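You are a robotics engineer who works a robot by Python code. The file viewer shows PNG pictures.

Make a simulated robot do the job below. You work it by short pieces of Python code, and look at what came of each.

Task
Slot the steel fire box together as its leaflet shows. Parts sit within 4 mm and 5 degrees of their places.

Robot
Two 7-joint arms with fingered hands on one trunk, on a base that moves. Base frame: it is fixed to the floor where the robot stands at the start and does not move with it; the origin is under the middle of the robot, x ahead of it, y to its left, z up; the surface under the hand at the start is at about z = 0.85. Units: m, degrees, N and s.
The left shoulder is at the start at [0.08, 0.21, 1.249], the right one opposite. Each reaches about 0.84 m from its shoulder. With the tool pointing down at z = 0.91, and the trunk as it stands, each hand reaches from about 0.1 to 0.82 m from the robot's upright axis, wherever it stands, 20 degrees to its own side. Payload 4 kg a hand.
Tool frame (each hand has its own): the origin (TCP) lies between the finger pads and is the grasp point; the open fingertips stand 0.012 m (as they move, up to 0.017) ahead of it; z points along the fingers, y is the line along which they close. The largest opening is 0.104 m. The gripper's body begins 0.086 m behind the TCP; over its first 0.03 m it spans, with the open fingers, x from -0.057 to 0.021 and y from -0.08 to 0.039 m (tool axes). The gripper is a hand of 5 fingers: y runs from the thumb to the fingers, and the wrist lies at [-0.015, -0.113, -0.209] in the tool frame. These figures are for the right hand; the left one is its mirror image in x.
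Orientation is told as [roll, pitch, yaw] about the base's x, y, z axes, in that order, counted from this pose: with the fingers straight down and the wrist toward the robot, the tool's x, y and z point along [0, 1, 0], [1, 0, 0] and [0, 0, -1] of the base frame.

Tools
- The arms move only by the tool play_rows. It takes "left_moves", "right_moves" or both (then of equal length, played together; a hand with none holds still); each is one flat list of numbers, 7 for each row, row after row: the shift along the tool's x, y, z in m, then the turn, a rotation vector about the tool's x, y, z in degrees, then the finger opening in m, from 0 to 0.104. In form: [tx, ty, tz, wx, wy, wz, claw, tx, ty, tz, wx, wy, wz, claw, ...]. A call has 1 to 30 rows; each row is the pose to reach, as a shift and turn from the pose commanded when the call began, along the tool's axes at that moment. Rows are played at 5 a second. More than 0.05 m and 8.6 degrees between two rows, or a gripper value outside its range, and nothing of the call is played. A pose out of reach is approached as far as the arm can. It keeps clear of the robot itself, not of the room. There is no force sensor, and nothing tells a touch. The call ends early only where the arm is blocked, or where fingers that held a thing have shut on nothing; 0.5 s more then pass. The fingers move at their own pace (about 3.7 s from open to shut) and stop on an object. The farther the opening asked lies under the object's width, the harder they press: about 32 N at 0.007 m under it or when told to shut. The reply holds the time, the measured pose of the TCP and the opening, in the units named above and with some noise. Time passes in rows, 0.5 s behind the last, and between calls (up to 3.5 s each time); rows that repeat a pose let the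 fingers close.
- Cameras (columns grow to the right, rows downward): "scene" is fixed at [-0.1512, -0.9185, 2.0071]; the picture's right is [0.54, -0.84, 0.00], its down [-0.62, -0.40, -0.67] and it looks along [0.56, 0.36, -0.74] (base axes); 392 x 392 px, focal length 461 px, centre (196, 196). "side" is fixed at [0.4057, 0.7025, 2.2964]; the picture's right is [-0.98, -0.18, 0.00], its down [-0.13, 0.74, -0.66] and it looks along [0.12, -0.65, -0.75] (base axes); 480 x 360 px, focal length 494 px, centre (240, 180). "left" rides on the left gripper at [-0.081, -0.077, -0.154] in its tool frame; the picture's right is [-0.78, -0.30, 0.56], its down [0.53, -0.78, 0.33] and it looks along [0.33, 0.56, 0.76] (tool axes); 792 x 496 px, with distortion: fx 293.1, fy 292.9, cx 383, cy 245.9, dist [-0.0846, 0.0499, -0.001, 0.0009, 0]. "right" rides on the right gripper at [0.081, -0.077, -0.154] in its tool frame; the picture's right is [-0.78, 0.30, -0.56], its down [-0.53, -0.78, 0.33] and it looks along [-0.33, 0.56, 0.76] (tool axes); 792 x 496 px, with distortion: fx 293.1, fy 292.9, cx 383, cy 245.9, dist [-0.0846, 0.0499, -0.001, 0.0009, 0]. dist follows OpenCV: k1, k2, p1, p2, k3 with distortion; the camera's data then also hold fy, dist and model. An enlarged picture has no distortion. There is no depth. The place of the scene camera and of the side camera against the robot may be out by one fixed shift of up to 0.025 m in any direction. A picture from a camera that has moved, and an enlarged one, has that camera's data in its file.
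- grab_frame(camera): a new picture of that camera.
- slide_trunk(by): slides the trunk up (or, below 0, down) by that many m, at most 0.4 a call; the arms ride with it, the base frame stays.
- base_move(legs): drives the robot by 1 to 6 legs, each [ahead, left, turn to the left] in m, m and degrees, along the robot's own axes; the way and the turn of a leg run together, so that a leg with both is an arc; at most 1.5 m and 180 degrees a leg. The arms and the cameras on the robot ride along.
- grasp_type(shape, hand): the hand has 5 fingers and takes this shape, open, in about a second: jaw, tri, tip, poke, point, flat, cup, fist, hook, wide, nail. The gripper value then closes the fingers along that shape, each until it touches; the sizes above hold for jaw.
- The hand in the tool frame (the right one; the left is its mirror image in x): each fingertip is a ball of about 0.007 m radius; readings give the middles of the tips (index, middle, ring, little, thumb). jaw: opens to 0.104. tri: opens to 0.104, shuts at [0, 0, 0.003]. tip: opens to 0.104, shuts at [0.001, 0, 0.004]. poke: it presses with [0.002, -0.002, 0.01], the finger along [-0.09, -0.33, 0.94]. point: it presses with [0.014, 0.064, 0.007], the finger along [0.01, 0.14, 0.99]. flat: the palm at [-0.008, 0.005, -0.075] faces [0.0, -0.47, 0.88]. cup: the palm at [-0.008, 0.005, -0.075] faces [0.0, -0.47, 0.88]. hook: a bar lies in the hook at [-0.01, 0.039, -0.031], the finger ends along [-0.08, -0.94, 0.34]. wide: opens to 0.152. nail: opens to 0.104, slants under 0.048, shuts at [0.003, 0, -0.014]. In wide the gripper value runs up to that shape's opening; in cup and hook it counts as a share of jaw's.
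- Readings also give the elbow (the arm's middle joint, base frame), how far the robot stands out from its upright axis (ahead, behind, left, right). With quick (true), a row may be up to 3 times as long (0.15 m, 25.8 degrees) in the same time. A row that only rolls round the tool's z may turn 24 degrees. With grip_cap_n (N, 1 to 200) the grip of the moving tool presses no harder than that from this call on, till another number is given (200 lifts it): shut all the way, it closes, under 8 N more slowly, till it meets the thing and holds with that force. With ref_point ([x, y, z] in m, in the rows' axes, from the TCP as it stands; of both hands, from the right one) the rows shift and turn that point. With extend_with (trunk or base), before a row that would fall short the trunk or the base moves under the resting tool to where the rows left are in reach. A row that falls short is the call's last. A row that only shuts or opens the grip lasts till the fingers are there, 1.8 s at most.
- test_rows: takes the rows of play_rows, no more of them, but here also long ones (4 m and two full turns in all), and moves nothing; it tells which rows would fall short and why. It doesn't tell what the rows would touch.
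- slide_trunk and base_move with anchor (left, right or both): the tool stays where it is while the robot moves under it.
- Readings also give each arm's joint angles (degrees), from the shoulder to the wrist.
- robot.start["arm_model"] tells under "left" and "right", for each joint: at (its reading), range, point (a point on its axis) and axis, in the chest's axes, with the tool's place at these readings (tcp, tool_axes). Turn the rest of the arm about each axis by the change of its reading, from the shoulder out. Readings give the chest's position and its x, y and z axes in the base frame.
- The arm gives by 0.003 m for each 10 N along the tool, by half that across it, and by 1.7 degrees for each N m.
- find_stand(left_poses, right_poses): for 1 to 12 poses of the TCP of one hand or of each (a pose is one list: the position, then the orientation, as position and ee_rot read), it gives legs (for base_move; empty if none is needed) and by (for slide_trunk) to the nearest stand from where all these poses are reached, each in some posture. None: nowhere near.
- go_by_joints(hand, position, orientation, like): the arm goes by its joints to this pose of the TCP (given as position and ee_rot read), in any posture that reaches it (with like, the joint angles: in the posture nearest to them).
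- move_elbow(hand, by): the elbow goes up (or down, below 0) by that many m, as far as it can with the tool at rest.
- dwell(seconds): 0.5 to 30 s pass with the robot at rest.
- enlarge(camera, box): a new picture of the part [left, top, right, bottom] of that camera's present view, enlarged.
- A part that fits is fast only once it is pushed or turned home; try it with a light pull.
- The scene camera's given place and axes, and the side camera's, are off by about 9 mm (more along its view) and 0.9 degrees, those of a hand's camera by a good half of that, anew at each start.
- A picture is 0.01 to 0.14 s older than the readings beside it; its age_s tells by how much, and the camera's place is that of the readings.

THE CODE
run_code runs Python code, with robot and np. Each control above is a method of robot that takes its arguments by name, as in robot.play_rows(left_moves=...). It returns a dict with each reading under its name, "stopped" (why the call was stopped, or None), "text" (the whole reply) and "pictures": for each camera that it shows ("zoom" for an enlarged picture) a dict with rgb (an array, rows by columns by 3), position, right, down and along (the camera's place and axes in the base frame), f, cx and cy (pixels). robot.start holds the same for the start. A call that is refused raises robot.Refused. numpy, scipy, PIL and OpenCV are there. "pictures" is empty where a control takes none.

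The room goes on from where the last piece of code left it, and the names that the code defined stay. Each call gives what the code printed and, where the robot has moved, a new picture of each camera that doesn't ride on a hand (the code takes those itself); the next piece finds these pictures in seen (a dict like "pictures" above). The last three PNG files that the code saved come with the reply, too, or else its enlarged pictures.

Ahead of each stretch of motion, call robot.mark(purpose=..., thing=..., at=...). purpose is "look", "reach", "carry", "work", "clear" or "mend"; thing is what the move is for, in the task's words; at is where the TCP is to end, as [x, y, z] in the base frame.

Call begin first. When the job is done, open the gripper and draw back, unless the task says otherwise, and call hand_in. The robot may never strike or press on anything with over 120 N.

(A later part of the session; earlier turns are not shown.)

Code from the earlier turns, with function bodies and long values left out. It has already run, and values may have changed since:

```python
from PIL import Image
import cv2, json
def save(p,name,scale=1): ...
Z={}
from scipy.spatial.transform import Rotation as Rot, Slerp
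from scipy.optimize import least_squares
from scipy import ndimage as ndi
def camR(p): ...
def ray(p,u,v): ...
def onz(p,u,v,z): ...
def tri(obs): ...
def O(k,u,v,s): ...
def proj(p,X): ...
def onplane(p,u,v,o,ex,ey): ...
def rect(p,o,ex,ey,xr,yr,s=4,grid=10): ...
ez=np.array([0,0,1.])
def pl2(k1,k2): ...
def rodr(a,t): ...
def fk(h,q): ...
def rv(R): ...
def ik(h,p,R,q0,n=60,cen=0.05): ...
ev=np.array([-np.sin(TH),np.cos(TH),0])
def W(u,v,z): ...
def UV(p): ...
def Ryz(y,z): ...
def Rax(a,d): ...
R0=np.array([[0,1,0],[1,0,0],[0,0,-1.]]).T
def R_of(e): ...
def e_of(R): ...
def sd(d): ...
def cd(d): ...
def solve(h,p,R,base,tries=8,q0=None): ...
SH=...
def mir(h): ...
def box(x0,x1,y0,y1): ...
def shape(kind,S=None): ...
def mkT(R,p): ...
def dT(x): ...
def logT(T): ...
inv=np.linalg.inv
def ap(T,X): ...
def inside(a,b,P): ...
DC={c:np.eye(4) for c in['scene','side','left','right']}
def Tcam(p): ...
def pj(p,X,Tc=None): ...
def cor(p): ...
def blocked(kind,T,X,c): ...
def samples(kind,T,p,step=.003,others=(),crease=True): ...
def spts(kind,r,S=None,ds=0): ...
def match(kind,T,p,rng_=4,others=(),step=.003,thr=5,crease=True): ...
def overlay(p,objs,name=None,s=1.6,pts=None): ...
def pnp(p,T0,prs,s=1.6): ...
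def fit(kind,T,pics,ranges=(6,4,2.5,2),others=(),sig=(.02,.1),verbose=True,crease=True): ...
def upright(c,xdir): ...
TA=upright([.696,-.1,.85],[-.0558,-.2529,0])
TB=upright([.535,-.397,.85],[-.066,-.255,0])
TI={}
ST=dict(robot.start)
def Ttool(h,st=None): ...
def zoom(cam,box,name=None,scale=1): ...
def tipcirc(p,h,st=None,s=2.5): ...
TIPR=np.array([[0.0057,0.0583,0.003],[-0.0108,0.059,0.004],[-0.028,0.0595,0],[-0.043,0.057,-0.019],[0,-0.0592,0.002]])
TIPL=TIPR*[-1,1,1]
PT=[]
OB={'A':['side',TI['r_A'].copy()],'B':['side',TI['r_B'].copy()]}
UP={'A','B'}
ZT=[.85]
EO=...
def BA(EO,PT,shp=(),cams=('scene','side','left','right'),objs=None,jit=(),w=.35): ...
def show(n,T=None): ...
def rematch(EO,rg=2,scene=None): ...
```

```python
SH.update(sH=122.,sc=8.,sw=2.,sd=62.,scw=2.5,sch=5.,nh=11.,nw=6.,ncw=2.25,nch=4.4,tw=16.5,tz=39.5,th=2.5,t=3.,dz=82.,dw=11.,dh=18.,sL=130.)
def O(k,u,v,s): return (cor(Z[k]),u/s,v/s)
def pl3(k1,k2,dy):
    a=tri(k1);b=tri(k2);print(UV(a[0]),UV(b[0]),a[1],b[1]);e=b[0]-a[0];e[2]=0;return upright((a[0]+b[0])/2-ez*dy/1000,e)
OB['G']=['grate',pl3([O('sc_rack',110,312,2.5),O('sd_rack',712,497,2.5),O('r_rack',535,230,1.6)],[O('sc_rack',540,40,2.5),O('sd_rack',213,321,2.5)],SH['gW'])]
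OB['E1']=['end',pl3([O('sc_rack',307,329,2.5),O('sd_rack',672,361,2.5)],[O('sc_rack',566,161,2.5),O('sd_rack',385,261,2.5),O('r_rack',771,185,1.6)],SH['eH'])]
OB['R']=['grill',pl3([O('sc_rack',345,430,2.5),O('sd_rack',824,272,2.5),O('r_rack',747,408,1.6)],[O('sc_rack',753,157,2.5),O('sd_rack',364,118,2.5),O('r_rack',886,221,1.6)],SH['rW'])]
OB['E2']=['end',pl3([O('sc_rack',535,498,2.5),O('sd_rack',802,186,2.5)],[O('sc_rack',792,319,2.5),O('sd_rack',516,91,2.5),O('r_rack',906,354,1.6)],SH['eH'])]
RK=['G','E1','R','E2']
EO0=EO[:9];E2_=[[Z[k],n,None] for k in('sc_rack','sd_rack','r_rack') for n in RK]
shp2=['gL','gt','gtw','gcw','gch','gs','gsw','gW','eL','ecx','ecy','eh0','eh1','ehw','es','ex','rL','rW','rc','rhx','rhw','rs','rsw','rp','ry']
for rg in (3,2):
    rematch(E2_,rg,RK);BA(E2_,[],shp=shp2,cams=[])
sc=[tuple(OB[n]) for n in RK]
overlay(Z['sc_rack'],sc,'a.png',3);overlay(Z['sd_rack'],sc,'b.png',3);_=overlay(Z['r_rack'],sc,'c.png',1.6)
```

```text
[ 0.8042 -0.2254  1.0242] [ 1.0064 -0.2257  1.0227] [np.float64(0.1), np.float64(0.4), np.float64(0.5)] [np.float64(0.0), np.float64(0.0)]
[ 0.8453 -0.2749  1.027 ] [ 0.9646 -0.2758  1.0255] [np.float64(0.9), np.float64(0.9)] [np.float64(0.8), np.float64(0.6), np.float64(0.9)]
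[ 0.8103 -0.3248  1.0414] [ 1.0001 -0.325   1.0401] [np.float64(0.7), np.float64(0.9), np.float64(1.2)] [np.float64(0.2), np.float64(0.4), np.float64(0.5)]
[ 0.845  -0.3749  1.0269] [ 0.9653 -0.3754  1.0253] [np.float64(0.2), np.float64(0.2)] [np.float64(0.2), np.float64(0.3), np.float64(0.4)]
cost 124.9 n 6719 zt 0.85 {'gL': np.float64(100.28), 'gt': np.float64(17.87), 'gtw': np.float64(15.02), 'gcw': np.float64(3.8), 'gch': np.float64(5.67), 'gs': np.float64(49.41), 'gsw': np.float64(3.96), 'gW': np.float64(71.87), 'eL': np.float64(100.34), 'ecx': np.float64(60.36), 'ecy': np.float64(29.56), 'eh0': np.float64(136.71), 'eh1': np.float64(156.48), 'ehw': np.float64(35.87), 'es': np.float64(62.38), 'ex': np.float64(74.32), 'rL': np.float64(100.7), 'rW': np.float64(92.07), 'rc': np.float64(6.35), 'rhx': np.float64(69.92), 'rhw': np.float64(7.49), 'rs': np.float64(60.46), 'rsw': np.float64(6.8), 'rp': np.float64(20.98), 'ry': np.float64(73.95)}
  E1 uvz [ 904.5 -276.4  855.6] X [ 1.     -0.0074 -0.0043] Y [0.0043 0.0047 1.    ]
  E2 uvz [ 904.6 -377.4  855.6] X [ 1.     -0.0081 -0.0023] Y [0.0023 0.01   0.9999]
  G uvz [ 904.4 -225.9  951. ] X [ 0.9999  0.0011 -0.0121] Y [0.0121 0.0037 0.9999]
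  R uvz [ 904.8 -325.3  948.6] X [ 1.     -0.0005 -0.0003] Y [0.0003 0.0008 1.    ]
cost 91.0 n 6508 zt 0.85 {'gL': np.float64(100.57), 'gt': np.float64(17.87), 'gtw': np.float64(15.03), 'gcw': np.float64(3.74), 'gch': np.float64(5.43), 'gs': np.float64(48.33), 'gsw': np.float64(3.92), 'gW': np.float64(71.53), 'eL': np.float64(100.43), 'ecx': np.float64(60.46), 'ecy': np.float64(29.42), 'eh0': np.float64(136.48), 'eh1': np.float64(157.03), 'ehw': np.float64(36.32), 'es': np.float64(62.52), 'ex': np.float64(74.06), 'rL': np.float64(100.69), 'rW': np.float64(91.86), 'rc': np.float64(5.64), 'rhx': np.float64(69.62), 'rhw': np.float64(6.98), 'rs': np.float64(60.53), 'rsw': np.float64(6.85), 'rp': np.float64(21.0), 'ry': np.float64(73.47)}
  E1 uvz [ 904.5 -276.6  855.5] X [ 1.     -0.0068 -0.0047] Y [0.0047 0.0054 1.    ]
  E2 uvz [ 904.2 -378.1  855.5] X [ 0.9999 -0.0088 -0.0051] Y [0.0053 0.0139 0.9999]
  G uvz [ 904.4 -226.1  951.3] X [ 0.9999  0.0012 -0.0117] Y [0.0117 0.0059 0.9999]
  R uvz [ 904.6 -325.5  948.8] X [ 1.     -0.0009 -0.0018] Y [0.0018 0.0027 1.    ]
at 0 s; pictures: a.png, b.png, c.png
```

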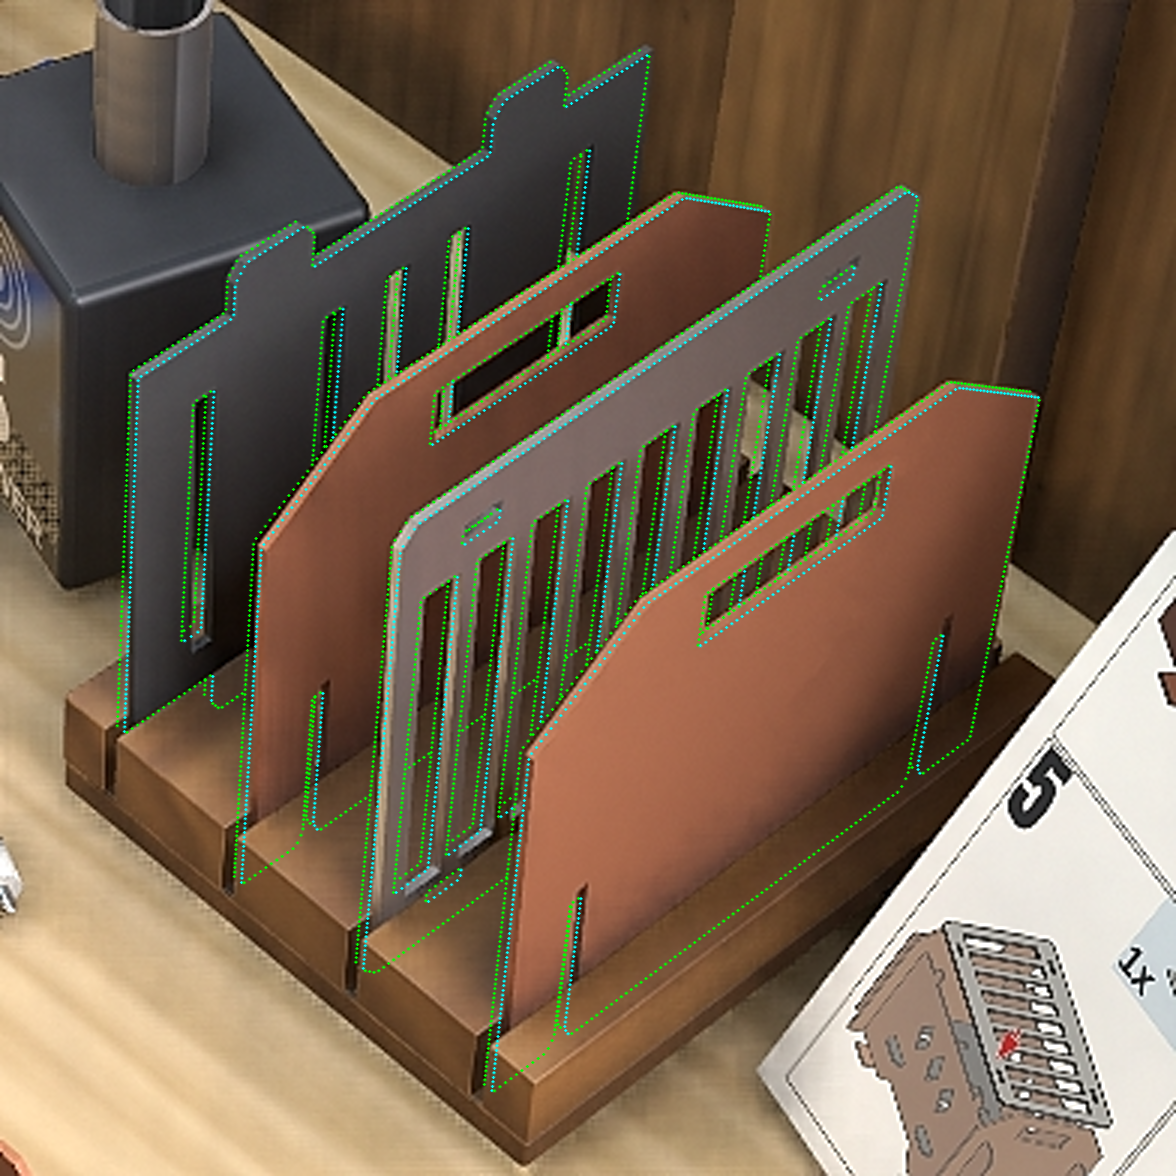

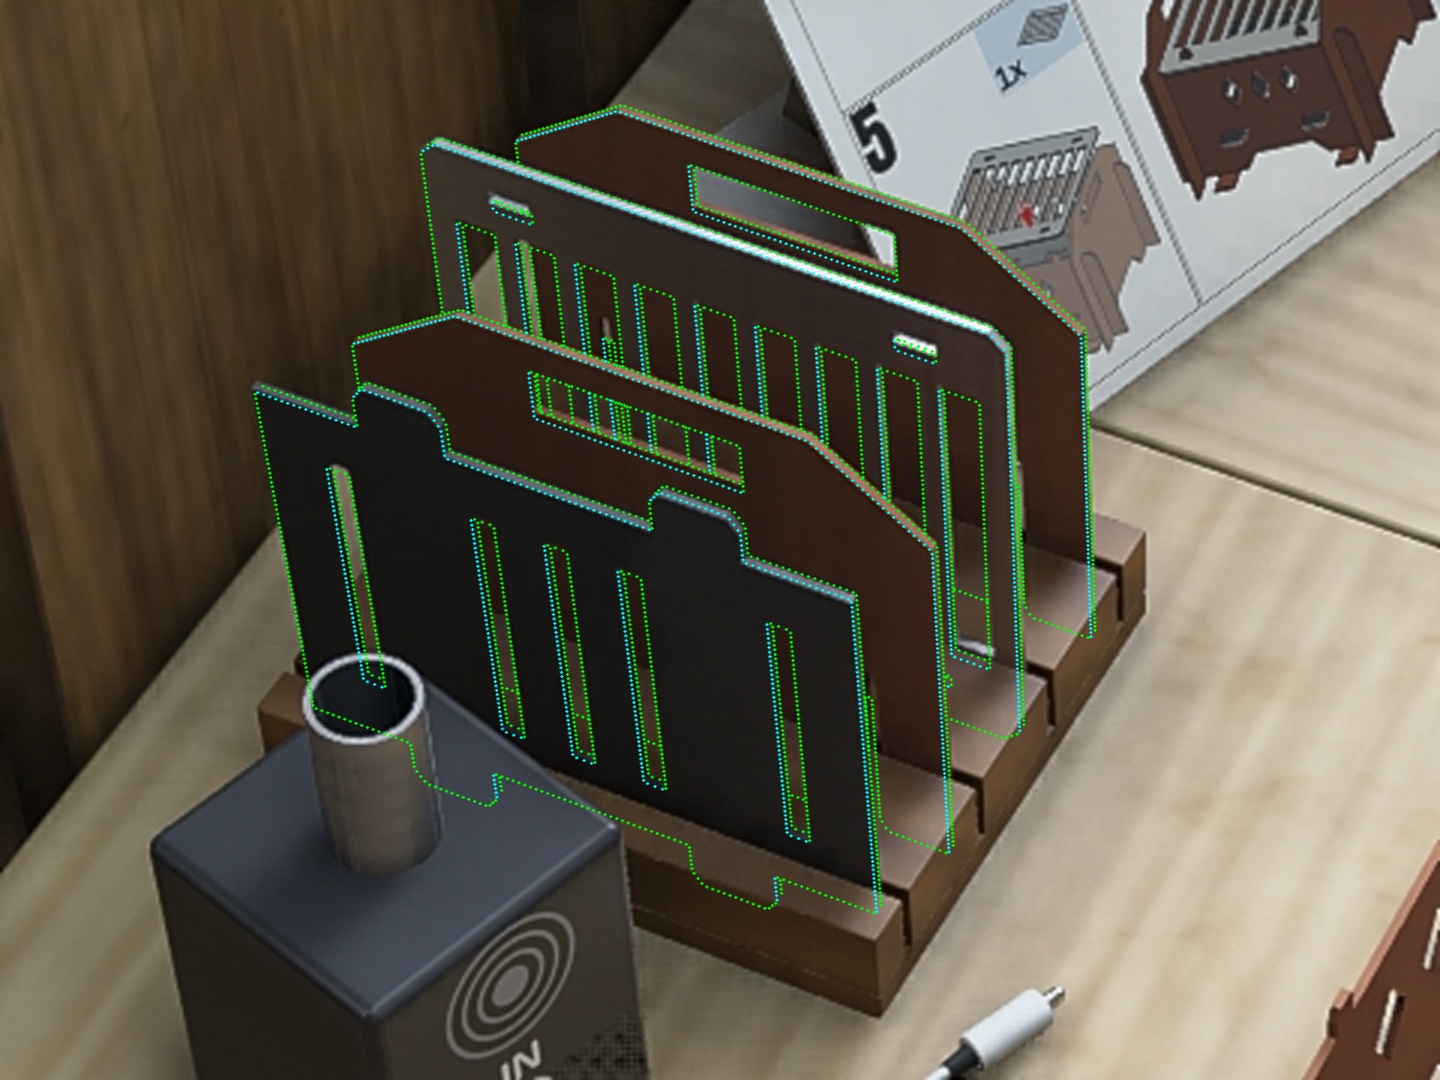

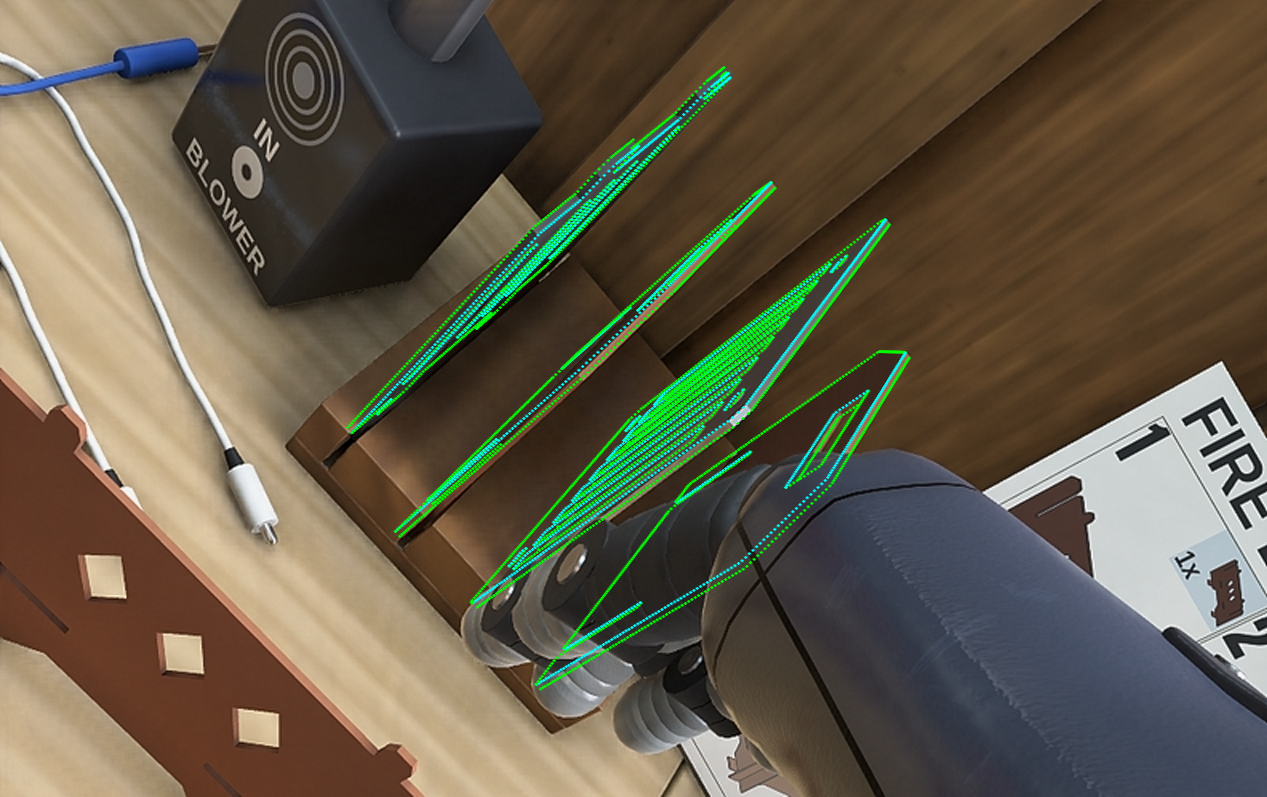

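```python
from scipy.interpolate import PchipInterpolator, CubicSpline
SH.update(gL=100.5,gW=73.,gt=18.,gtw=15.,gcw=3.75,gch=5.5,gs=50.,gsw=4.,eL=100.,ecx=60.,ecy=30.,eH=167.,eh0=135.,eh1=153.,ehw=36.,es=62.,esw=2.,ex=75.,rL=100.5,rW=91.,rc=6.,rhx=70.,rhw=7.,rs=60.,rsw=6.8,rp=21.,ry=75.)
CMD={h:mkT(R0,np.array(ST[h+'_position'])) for h in('left','right')};GAP={'left':.104,'right':.104}
def Tbase(st=None):
    x,y,a=(st or ST)['robot x, y, heading'];return mkT(Rax(ez,a),[x,y,0])
def upd(r):
    ST.update({k:v for k,v in r.items() if k not in('pictures',)})
    if r.get('stopped'): print('STOPPED:',r['stopped'])
    return r
def rep(h):
    T=Ttool(h);print(h,'t',ST['t'],'uvz',(UV(T[:3,3])*1000).round(1),'err mm',(UV(T[:3,3]-CMD[h][:3,3])*1000).round(1),'deg(uvz)',np.degrees(UV(rv(T[:3,:3]@CMD[h][:3,:3].T))).round(2),'gap',ST[h+'_finger_gap'],'q',ST[h+'_joint angles'])
def dense(T0,g0,wps,blend=.25,v=.04,w=7.5):
    # wps: (T,gap[,speed factor]); corners are rounded
    Ts=[T0]+[a[0] for a in wps];gs=[g0]+[a[1] for a in wps];sp=[a[2] if len(a)>2 else 1 for a in wps]
    d=[max(np.linalg.norm(b[:3,3]-a[:3,3])/v,np.degrees(np.linalg.norm(rv(b[:3,:3]@a[:3,:3].T)))/w,1e-3)/s for a,b,s in zip(Ts[:-1],Ts[1:],sp)]
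    t=np.r_[0,np.cumsum(d)];return Ts,gs,t
def path(h,wps,n=None,sm=.8,v=.04,w=7.5,T0=None):
    Ts,gs,t=dense(CMD[h] if T0 is None else T0,GAP[h],wps,v=v,w=w)
    pad=2*sm;N=n or max(1,int(np.ceil(t[-1]+2*pad-.5)))
    tt=np.linspace(-pad,t[-1]+pad,N*10+1);tc=np.clip(tt,0,t[-1])
    P=np.array([np.interp(tc,t,[T[i,3] for T in Ts]) for i in range(3)]).T
    Q=Slerp(t,Rot.from_matrix([T[:3,:3] for T in Ts]))(tc).as_quat()
    for i in range(1,len(Q)):
        if Q[i]@Q[i-1]<0: Q[i]*=-1
    G=np.interp(tc,t,gs)
    if sm>0:
        s=sm/(tt[1]-tt[0]);P=ndi.gaussian_filter1d(P,s,axis=0,mode='nearest',truncate=2);Q=ndi.gaussian_filter1d(Q,s,axis=0,mode='nearest',truncate=2)
    out=[(mkT(Rot.from_quat(q).as_matrix(),p),g) for p,q,g in zip(P[10::10],Q[10::10],G[10::10])];out[-1]=(Ts[-1],gs[-1]);return out
def rows(h,pth):
    out=[]
    for T,g in pth:
        e=logT(inv(CMD[h])@T);out+=[float(x) for x in np.r_[e[:3],np.degrees(e[3:]),g]]
    return out
def play(left=None,right=None,**kw):
    P={h:p for h,p in(('left',left),('right',right)) if p};n=max(len(p) for p in P.values())
    for h in P: P[h]=P[h]+[P[h][-1]]*(n-len(P[h]))
    for i in range(0,n,30):
        r=upd(robot.play_rows(**{h+'_moves':rows(h,p[i:i+30]) for h,p in P.items()},**kw))
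        for h,p in P.items(): CMD[h],GAP[h]=p[i:i+30][-1]
        if r.get('stopped'): print(r['text']);break
    for h in P: rep(h)
    return r
def test(left=None,right=None):
    P={h:p for h,p in(('left',left),('right',right)) if p};n=max(len(p) for p in P.values())
    for h in P:
        P[h]=P[h]+[P[h][-1]]*(n-len(P[h]))
        if n>30: P[h]=[P[h][i] for i in np.linspace(0,n-1,30).round().astype(int)]
    r=robot.test_rows(**{h+'_moves':rows(h,p) for h,p in P.items()});print('test',n,'rows:',r['text']);return r
def bmove(legs,**kw):
    B0=Tbase();r=upd(robot.base_move(legs=legs,**kw));D=Tbase()@inv(B0)
    for h in CMD:
        if kw.get('anchor') not in(h,'both'): CMD[h]=D@CMD[h]
        rep(h)
    print('base',ST['robot x, y, heading'],UV(Tbase()[:3,3]));return r
def sim(h,pth,q,base,every=4):
    bu,bv,hd,dz=base;c=W(bu,bv,1.2493+dz);Rb=Rax(ez,hd)
    for i,(T,g) in enumerate(pth):
        q,e,mg,P=ik(h,Rb.T@(T[:3,3]-c),Rb.T@T[:3,:3],q,9)
        if i%every==0 or i==len(pth)-1 or e>1e-3: print(i,q.round(0),'e',round(e*1000,1),'mg',round(mg),'elb',UV(P[3]@Rb.T+c).round(2),'wr',UV(P[5]@Rb.T+c).round(2))
    return q
def sh(T,du=0,dv=0,dz=0): T=T.copy();T[:3,3]+=W(du,dv,dz);return T
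def tsh(T,x=0,y=0,z=0): return T@mkT(np.eye(3),[x,y,z])
def mark(purpose,thing,T): robot.mark(purpose=purpose,thing=thing,at=[float(x) for x in T[:3,3]])
Tg=mkT(Ryz(-ev,-ez*cd(4)-ev*sd(4)),W(.9155,-.2255,.973));Tpre=sh(Tg,dz=.11)
Ts=CMD['right'].copy();Ts[0,3]+=.24
q=sim('right',path('right',[(Tpre,.02),(Tg,.02)],T0=Ts),ST['right_joint angles'],(.232,.063,0,0))
TA=OB['A'][1];au=-TA[:3,2];av=-TA[:3,0]
Tin=mkT(Ryz(-ez,au*cd(5)-ez*sd(5)),TA[:3,3]-au*.13+ez*.052)
print()
q=sim('right',path('right',[(sh(Tin,dz=.17),0),(Tin,0)],T0=sh(Tg,-.11,.1,.17)),q,(.122,.163,0,0))
# room round the robot
for n,pts in dict(leaflet2_top=[(296,67),(401,97)],table2edge=[(313,185),(400,212)]).items(): print(n,[UV(onz(cor(dict(robot.start['pictures']['side'],cam='side')),u,v,1.13 if 'leaf' in n else .85)) for u,v in pts])
print('firebox leaflet top corner',UV(tri([(cor(dict(robot.start['pictures']['side'],cam='side')),191.5,93),(cor(dict(robot.start['pictures']['scene'],cam='scene')),320,151.5),O('r_rack',1221,362,1.6)])[0]))
print('chimney',UV(tri([O('sd_rack',303,580,2.5),O('sc_rack',128,-5,2.5)])[0]),'blower top corner',UV(tri([O('sd_rack',517,690,2.5),O('sc_rack',62,248,2.5),O('r_rack',396,134,1.6)])[0]))
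print('table far edge',UV(onz(*O('sd_rack',0,730,2.5),.85)),'near',UV(onz(*O('sd_AB',1010,137,2.5),.85)),UV(onz(*O('sd_AB',660,840,2.5),.85)))
```

```text
0 [  72.   60.  -31.  105.   58. -111.   -2.] e 0.0 mg 4 elb [ 0.49 -0.33  1.08] wr [ 0.63 -0.29  1.34]
4 [  75.   68.  -51.  105.   49. -100.   30.] e 0.0 mg 15 elb [ 0.48 -0.36  1.13] wr [ 0.66 -0.23  1.33]
8 [  65.   79.  -66.   94.   41. -103.   66.] e 0.0 mg 12 elb [ 0.53 -0.35  1.19] wr [ 0.73 -0.17  1.31]
12 [  49.   89.  -79.   70.   44. -108.   95.] e 0.0 mg 7 elb [ 0.6  -0.3   1.24] wr [ 0.83 -0.12  1.29]
16 [  35.   86.  -88.   44.   48. -105.  109.] e 0.0 mg 10 elb [ 0.64 -0.24  1.23] wr [ 0.9  -0.1   1.23]
19 [  34.   81.  -90.   42.   46. -100.  112.] e 0.0 mg 15 elb [ 0.63 -0.23  1.21] wr [ 0.9  -0.1   1.17]

0 [  34.   99.  -86.   42.   53. -112.  102.] e 0.0 mg 3 elb [ 0.52 -0.13  1.3 ] wr [0.79 0.   1.34]
4 [  48.   99.  -82.   69.   71. -112.  139.] e 0.0 mg 3 elb [ 0.49 -0.2   1.3 ] wr [ 0.71 -0.    1.35]
8 [  61.   92.  -76.   99.   76. -104.  172.] e 42.3 mg 0 elb [ 0.44 -0.25  1.26] wr [ 0.6  -0.    1.33]
9 [  59.   77.  -64.  106.   62. -114.  172.] e 67.2 mg 0 elb [ 0.45 -0.23  1.18] wr [0.57 0.   1.32]
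10 [  51.   61.  -51.  114.   44. -115.  172.] e 92.3 mg 0 elb [ 0.45 -0.18  1.09] wr [0.54 0.01 1.31]
11 [  42.   49.  -41.  121.   29. -115.  172.] e 118.1 mg 0 elb [ 0.44 -0.13  1.04] wr [0.5  0.02 1.3 ]
12 [  30.   39.  -29.  127.   13. -115.  172.] e 117.3 mg 0 elb [ 0.42 -0.07  1.01] wr [0.48 0.03 1.28]
13 [  15.   29.  -16.  132.   -1. -115.  172.] e 83.3 mg 0 elb [ 0.38 -0.02  0.98] wr [0.45 0.04 1.26]
14 [  -3.   20.   -2.  136.  -12. -115.  172.] e 33.3 mg 0 elb [0.33 0.01 0.96] wr [0.43 0.05 1.24]
15 [ -24.   13.   11.  139.  -19. -110.  172.] e 58.3 mg 0 elb [0.29 0.01 0.95] wr [0.4  0.06 1.23]
16 [ -36.    3.   15.  140.  -24. -101.  172.] e 129.7 mg 0 elb [ 0.24 -0.02  0.95] wr [0.38 0.08 1.2 ]
17 [-29.  -8.   4. 139. -26. -90. 172.] e 188.5 mg 0 elb [ 0.21 -0.06  0.96] wr [0.37 0.08 1.17]
18 [ -3. -17. -19. 134. -29. -75. 172.] e 188.4 mg 0 elb [ 0.15 -0.06  0.97] wr [0.37 0.08 1.13]
19 [ 50. -40. -49. 129. -27. -51. 172.] e 31.0 mg 0 elb [0.08 0.09 1.03] wr [0.37 0.08 1.09]
20 [ 60. -48. -45. 123. -19. -39. 163.] e 0.0 mg 9 elb [0.08 0.13 1.06] wr [0.37 0.08 1.06]
22 [ 67. -53. -43. 120.  -9. -34. 147.] e 0.0 mg 13 elb [0.09 0.17 1.08] wr [0.37 0.08 1.03]
leaflet2_top [array([ 0.7088, -0.7668,  1.13  ]), array([ 0.2952, -0.7624,  1.13  ])]
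table2edge [array([ 0.4947, -0.462 ,  0.85  ]), array([ 0.1617, -0.4763,  0.85  ])]
firebox leaflet top corner [ 1.0103 -0.4683  1.1136]
chimney [ 0.907  -0.1239  1.0347] blower top corner [ 0.8474 -0.1556  0.974 ]
table far edge [ 1.0725 -0.1417  0.85  ] near [ 0.4962 -0.4649  0.85  ] [0.496  0.1113 0.85  ]
at 0 s; pictures: none, as the robot has not moved
```

```python
Tg=mkT(Ryz(ev,-ez*cd(6)-ev*sd(6)),W(.8935,-.2255,.973));Tpre=sh(Tg,dz=.10)
q=sim('right',path('right',[(Tpre,.02),(Tg,.02)],T0=Ts),ST['right_joint angles'],(.232,.063,0,0))
print()
for base in [(.132,.163,0,0),(.132,.14,-12,0),(.15,.063,0,0)]:
    q2=sim('right',path('right',[(sh(Tin,dz=.17),0),(Tin,0)],T0=sh(Tg,base[0]-.232,base[1]-.063,.17)),q,base);print()
```

```text
0 [  72.   60.  -31.  104.   59. -111.   -3.] e 0.0 mg 4 elb [ 0.49 -0.33  1.08] wr [ 0.63 -0.29  1.34]
4 [ 75.  70. -47.  86.  78. -97. -26.] e 0.0 mg 18 elb [ 0.49 -0.36  1.13] wr [ 0.72 -0.32  1.33]
8 [ 62.  81. -57.  55.  92. -96. -62.] e 0.0 mg 19 elb [ 0.55 -0.34  1.19] wr [ 0.83 -0.33  1.31]
12 [ 45.  85. -64.  21.  94. -99. -97.] e 0.0 mg 16 elb [ 0.61 -0.28  1.21] wr [ 0.91 -0.32  1.25]
15 [  44.   80.  -64.   19.   93.  -95. -101.] e 0.0 mg 17 elb [ 0.61 -0.27  1.19] wr [ 0.91 -0.32  1.19]

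0 [  41.   98.  -62.   14.   96. -109.  -95.] e 0.0 mg 6 elb [ 0.52 -0.16  1.28] wr [ 0.81 -0.21  1.36]
4 [ 58.  92. -68.  64.  97. -99. -86.] e 0.0 mg 16 elb [ 0.47 -0.24  1.25] wr [ 0.72 -0.12  1.36]
8 [ 66.  93. -75. 100.  88. -87. -83.] e 0.0 mg 28 elb [ 0.44 -0.26  1.26] wr [ 0.61 -0.02  1.33]
12 [ 63.  96. -85. 127.  67. -84. -76.] e 0.0 mg 20 elb [ 0.45 -0.25  1.28] wr [0.48 0.05 1.28]
16 [  44.   94. -110.  141.   34.  -94.  -63.] e 0.0 mg 6 elb [ 0.51 -0.18  1.28] wr [0.38 0.08 1.2 ]
20 [  42.   71. -140.  124.   -1.  -90.  -56.] e 0.0 mg 7 elb [ 0.51 -0.16  1.17] wr [0.37 0.08 1.06]
22 [  46.   65. -141.  121.   -6.  -88.  -60.] e 0.0 mg 6 elb [ 0.49 -0.17  1.14] wr [0.37 0.08 1.03]

0 [   8.  106.  -66.    2.   91. -108. -112.] e 173.9 mg 0 elb [ 0.51 -0.11  1.32] wr [ 0.79 -0.11  1.42]
1 [  14.  103.  -64.    2.   91. -106. -108.] e 87.8 mg 0 elb [ 0.51 -0.13  1.31] wr [ 0.79 -0.16  1.39]
4 [ 36.  92. -66.  52.  92. -99. -88.] e 0.0 mg 16 elb [ 0.46 -0.24  1.25] wr [ 0.72 -0.14  1.36]
8 [ 43.  93. -76.  90.  85. -88. -83.] e 0.0 mg 27 elb [ 0.44 -0.27  1.26] wr [ 0.61 -0.03  1.33]
12 [ 40.  95. -87. 116.  65. -84. -76.] e 0.0 mg 29 elb [ 0.45 -0.26  1.28] wr [0.48 0.04 1.28]
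16 [  24.   94. -106.  129.   38.  -91.  -67.] e 0.0 mg 18 elb [ 0.49 -0.19  1.27] wr [0.38 0.08 1.2 ]
20 [  22.   71. -129.  115.    8.  -87.  -60.] e 0.0 mg 18 elb [ 0.49 -0.17  1.17] wr [0.37 0.08 1.06]
22 [  25.   65. -130.  112.    3.  -85.  -64.] e 0.0 mg 17 elb [ 0.47 -0.18  1.14] wr [0.37 0.08 1.03]

0 [  41.   98.  -62.   14.   96. -109.  -95.] e 0.0 mg 6 elb [ 0.54 -0.26  1.28] wr [ 0.82 -0.31  1.36]
4 [ 57.  92. -68.  67.  97. -98. -82.] e 0.0 mg 17 elb [ 0.49 -0.33  1.25] wr [ 0.74 -0.2   1.36]
8 [ 59.  95. -76. 101.  87. -87. -75.] e 0.0 mg 28 elb [ 0.48 -0.34  1.27] wr [ 0.61 -0.07  1.33]
12 [ 44.  99. -88. 123.  67. -88. -61.] e 0.0 mg 24 elb [ 0.53 -0.28  1.3 ] wr [0.49 0.02 1.28]
16 [  13.   99. -109.  128.   50. -100.  -48.] e 0.0 mg 15 elb [ 0.57 -0.13  1.31] wr [0.38 0.08 1.2 ]
20 [   6.   78. -132.  114.   26.  -95.  -38.] e 0.0 mg 15 elb [ 0.57 -0.08  1.2 ] wr [0.37 0.08 1.06]
22 [   8.   73. -132.  111.   20.  -95.  -41.] e 0.0 mg 15 elb [ 0.57 -0.1   1.17] wr [0.37 0.08 1.03]
at 0 s; pictures: none, as the robot has not moved
```

```python
mark('reach','fire grate',Tg)
r=bmove([[0.26,0,0]]);print(r['text'])
pth=path('right',[(sh(Tpre,-.03,0,.03),.02),(Tpre,.016)])
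test(right=pth)
```

```text
left t 2.6 uvz [ 778.6  242.7 1145.6] err mm [-0.3 -4.3 -0.1] deg(uvz) [-0.05  0.19 -0.1 ] gap 0.1035 q [-29.6, 62.1, 6.9, 87.0, -22.2, -112.2, 9.1]
right t 2.6 uvz [ 757.8 -240.  1133.3] err mm [-2.7 -6.5 -1.2] deg(uvz) [ 0.14  0.25 -0.1 ] gap 0.1036 q [68.4, 57.7, -24.8, 105.9, 55.3, -115.5, -4.4]
base [0.2638, 0.0028, 0.2] [0.2538 0.0719 0.    ]
t: 2.6
left_position: [0.815, 0.0301, 1.1456]
left_ee_rot: [0.0, 0.2, 0.1]
left_finger_gap: 0.1035
left_shape: jaw
left_fingertips: [[-0.0057, 0.0582, 0.003], [0.0106, 0.059, 0.0042], [0.0277, 0.06, 0.0003], [0.0432, 0.0573, -0.0196], [0.0004, -0.059, 0.0017]]
left_joint angles: [-29.6, 62.1, 6.9, 87.0, -22.2, -112.2, 9.1]
left_elbow: [0.5626, 0.0818, 1.0928]
right_position: [0.6684, -0.4303, 1.1333]
right_ee_rot: [0.2, 0.2, 0.1]
right_finger_gap: 0.1036
right_shape: jaw
right_fingertips: [[0.0055, 0.0582, 0.0024], [-0.0108, 0.0594, 0.0035], [-0.0279, 0.0586, 0.0002], [-0.043, 0.0565, -0.0191], [-0.0003, -0.0591, 0.0023]]
right_joint angles: [68.4, 57.7, -24.8, 105.9, 55.3, -115.5, -4.4]
right_elbow: [0.4207, -0.4403, 1.0742]
trunk travel left (down, up): [-0.624, 0.216]
robot x, y, heading: [0.2638, 0.0028, 0.2]
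stands out: [0.631, 0.27, 0.296, 0.513]
chest position: [0.2642, -0.0023, 1.2485]
chest axes: [[1.0, 0.0017, -0.0033], [-0.0017, 1.0, 0.0015], [0.0033, -0.0015, 1.0]]
test 14 rows: every row is in reach
right fingertips at the last pose, as now bent (base frame): [[0.806, -0.399, 1.064], [0.823, -0.402, 1.063], [0.839, -0.407, 1.067], [0.854, -0.411, 1.086], [0.781, -0.513, 1.077]]
at 3 s; pictures: scene, side
```

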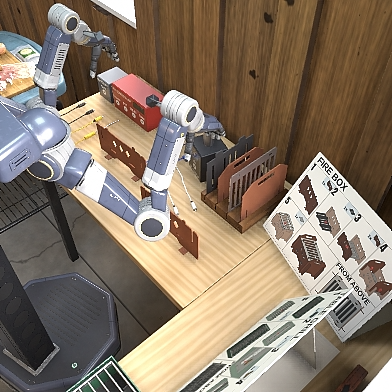

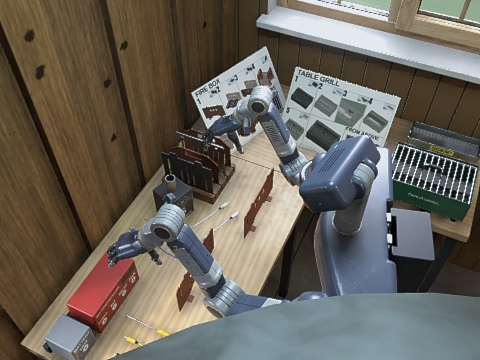

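```python
def bmove(legs,**kw):
    off={h:inv(Ttool(h))@CMD[h] for h in CMD};r=upd(robot.base_move(legs=legs,**kw))
    for h in CMD: CMD[h]=Ttool(h)@off[h];rep(h)
    print('base',ST['robot x, y, heading'],UV(Tbase()[:3,3]));return r
for h in CMD: CMD[h]=Ttool(h)
NG=[0]
def frame(cam):
    p=robot.grab_frame(camera=cam)['pictures'][cam];p['cam']=cam;return p
def pjd(p,X):
    Y=ap(inv(Tcam(p)),np.atleast_2d(X));Y=Y[Y[:,2]>.02];x=Y[:,0]/Y[:,2];y=Y[:,1]/Y[:,2]
    if 'dist' in p:
        r2=np.minimum(x*x+y*y,2.5);k=1+p['dist'][0]*r2+p['dist'][1]*r2*r2;x=x*k;y=y*k
    return np.c_[p['cx']+p['f']*x,p['cy']+p['f']*y]
def look(cam,X,name=None,s=None,m=6):
    f=frame(cam);uv=pjd(f,X);h,w=f['rgb'].shape[:2]
    b=np.r_[np.clip(uv.min(0)-m,0,[w-12,h-12]),np.clip(uv.max(0)+m,12,[w,h])].round()
    p=zoom(cam,b,name,s or (1.6 if cam in('left','right') else 2.5));p.pop('st',None)
    if cam in('left','right'): p['grp']=cam[0]+str(ST['t']);p['tool']=Ttool(cam)
    return p
def corners(n,T=None):
    a,b,t=shape(OB[n][0]);return ap(OB[n][1] if T is None else T,np.c_[a,np.zeros(len(a))])
P1={'lA':look('left',corners('A')),'rB':look('right',corners('B')),'rK':look('right',np.vstack([corners(n) for n in RK])),'sA':look('scene',corners('A')),'rA':look('right',corners('A'))}
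overlay(P1['lA'],[tuple(OB['A'])],'a.png');overlay(P1['rK'],[tuple(OB[n]) for n in RK],'b.png')
mark('reach','fire grate',Tg)
r=play(right=path('right',[(sh(Tpre,-.03,0,.03),.016),(Tpre,.016)]))
print(ST['right_fingertips'],UV(ST['right_elbow']))
save(frame('right'),'c.png',1.5)
```

```text
right t 6.5 uvz [ 890.4 -225.1 1074.9] err mm [-3.1  0.4  1.9] deg(uvz) [-0.2  -0.2   0.02] gap 0.0162 q [50.6, 83.5, -51.0, 36.3, 85.8, -106.9, -87.3]
[[0.0062, 0.015, 0.0038], [-0.0106, 0.0146, 0.0039], [-0.0271, 0.0161, -0.0001], [-0.0421, 0.0176, -0.0119], [0.0004, -0.0159, 0.0022]] [ 0.6188 -0.2961  1.202 ]
at 6 s; pictures: scene, side, a.png, b.png, c.png
```

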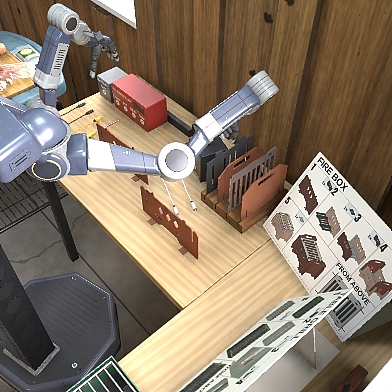

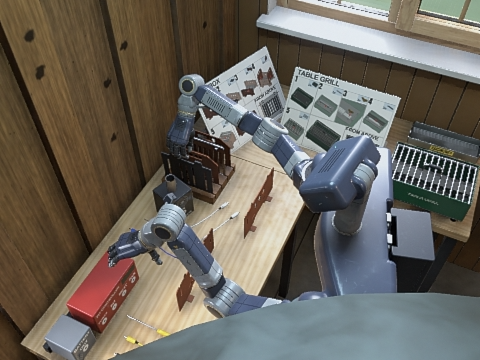

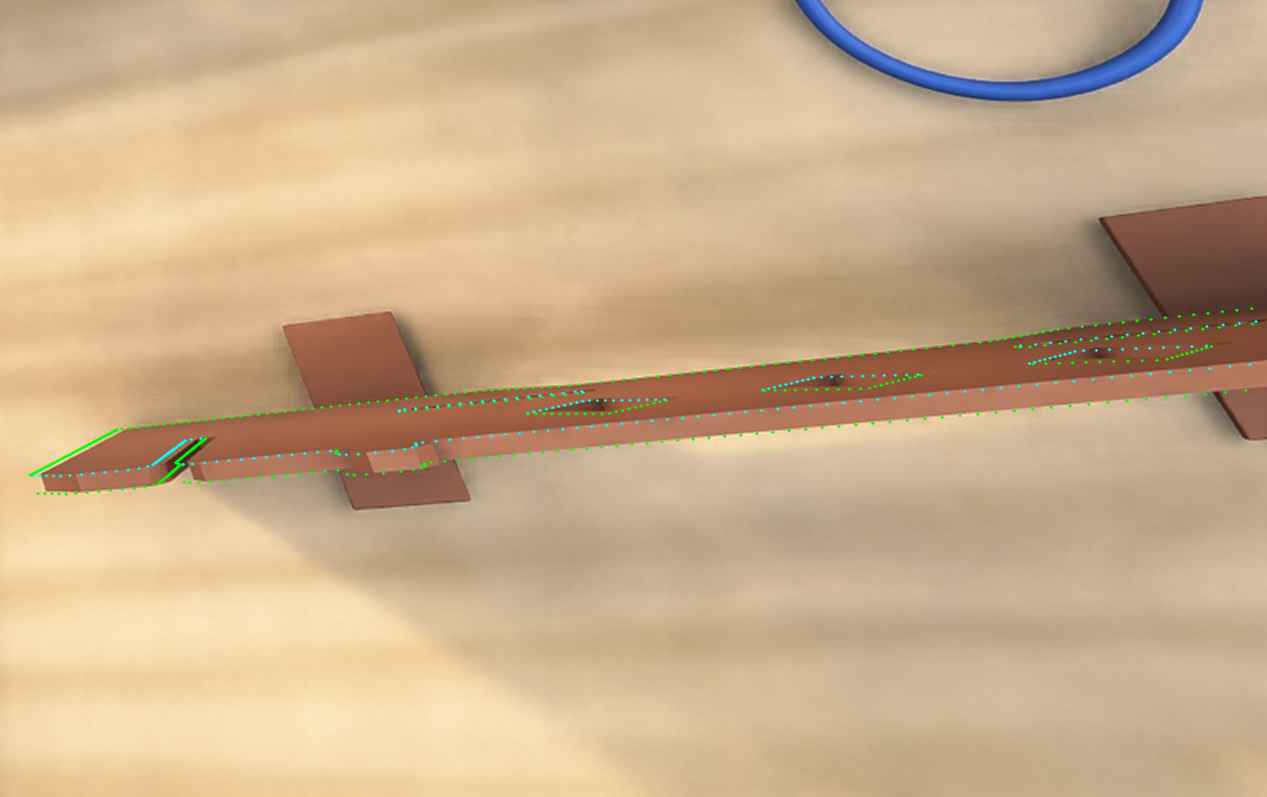

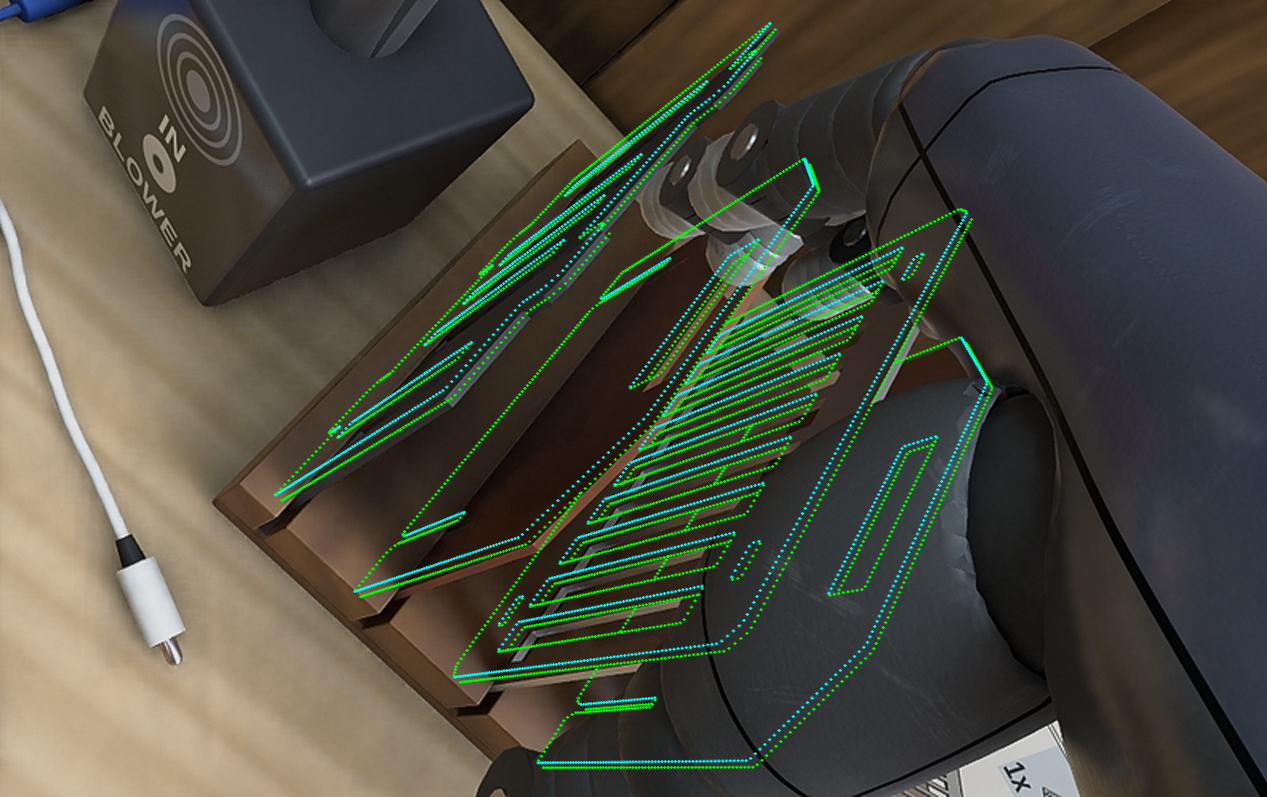

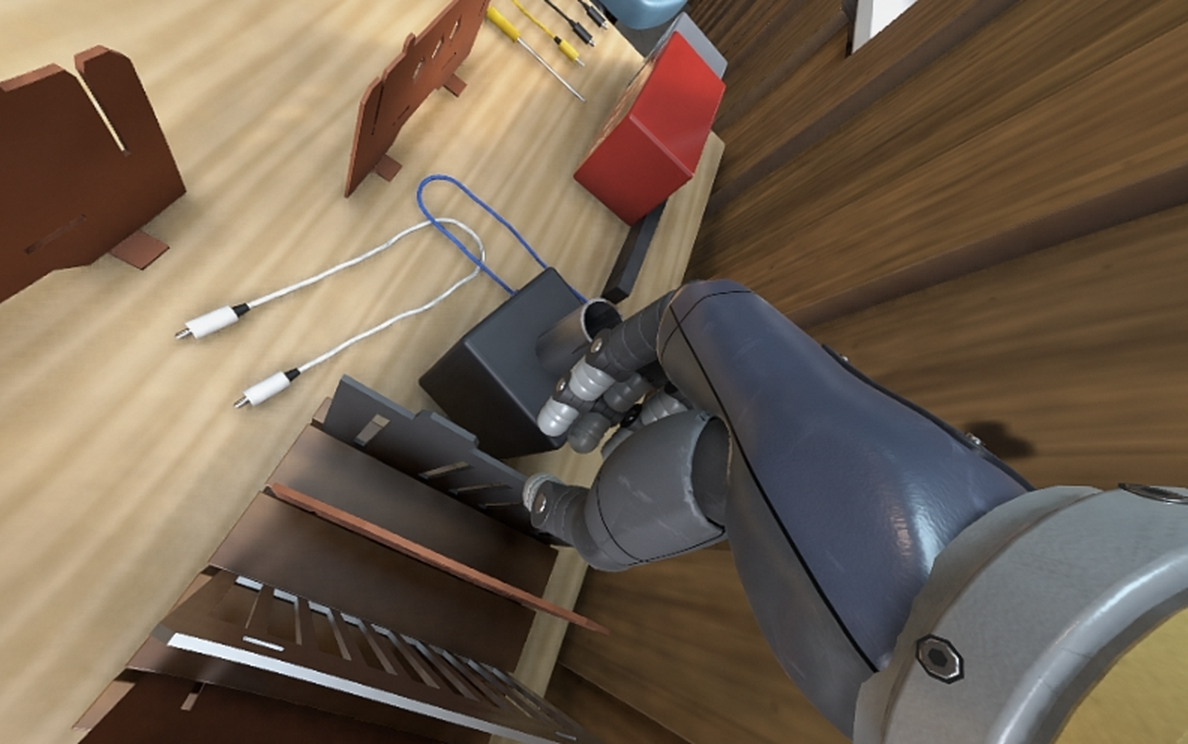

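```python
Tt=Ttool('right')
P2={'rK':look('right',np.vstack([corners(n) for n in['G','E1']]),m=15),'rA':look('right',corners('A')),'rB':look('right',corners('B'))}
P2['rf']=look('right',ap(Tt,np.array(ST['right_fingertips'])),m=35)
hb=ap(Tt,np.array([[x,y,z] for x in(-.06,.03) for y in(-.08,.05) for z in(-.13,.05)]))
P2['sc']=look('scene',hb);P2['sd']=look('side',hb)
overlay(P2['rK'],[tuple(OB[n]) for n in RK],'a.png')
Image.fromarray(tipcirc(P2['rf'],'right',s=1.6)).save('b.png')
a=tipcirc(P2['sc'],'right',s=2.2);b=tipcirc(P2['sd'],'right',s=2.2);Image.fromarray(np.hstack([a[:b.shape[0]],b[:,150:-150]])).save('c.png')
```

```text
at 6 s; pictures: a.png, b.png, c.png
```

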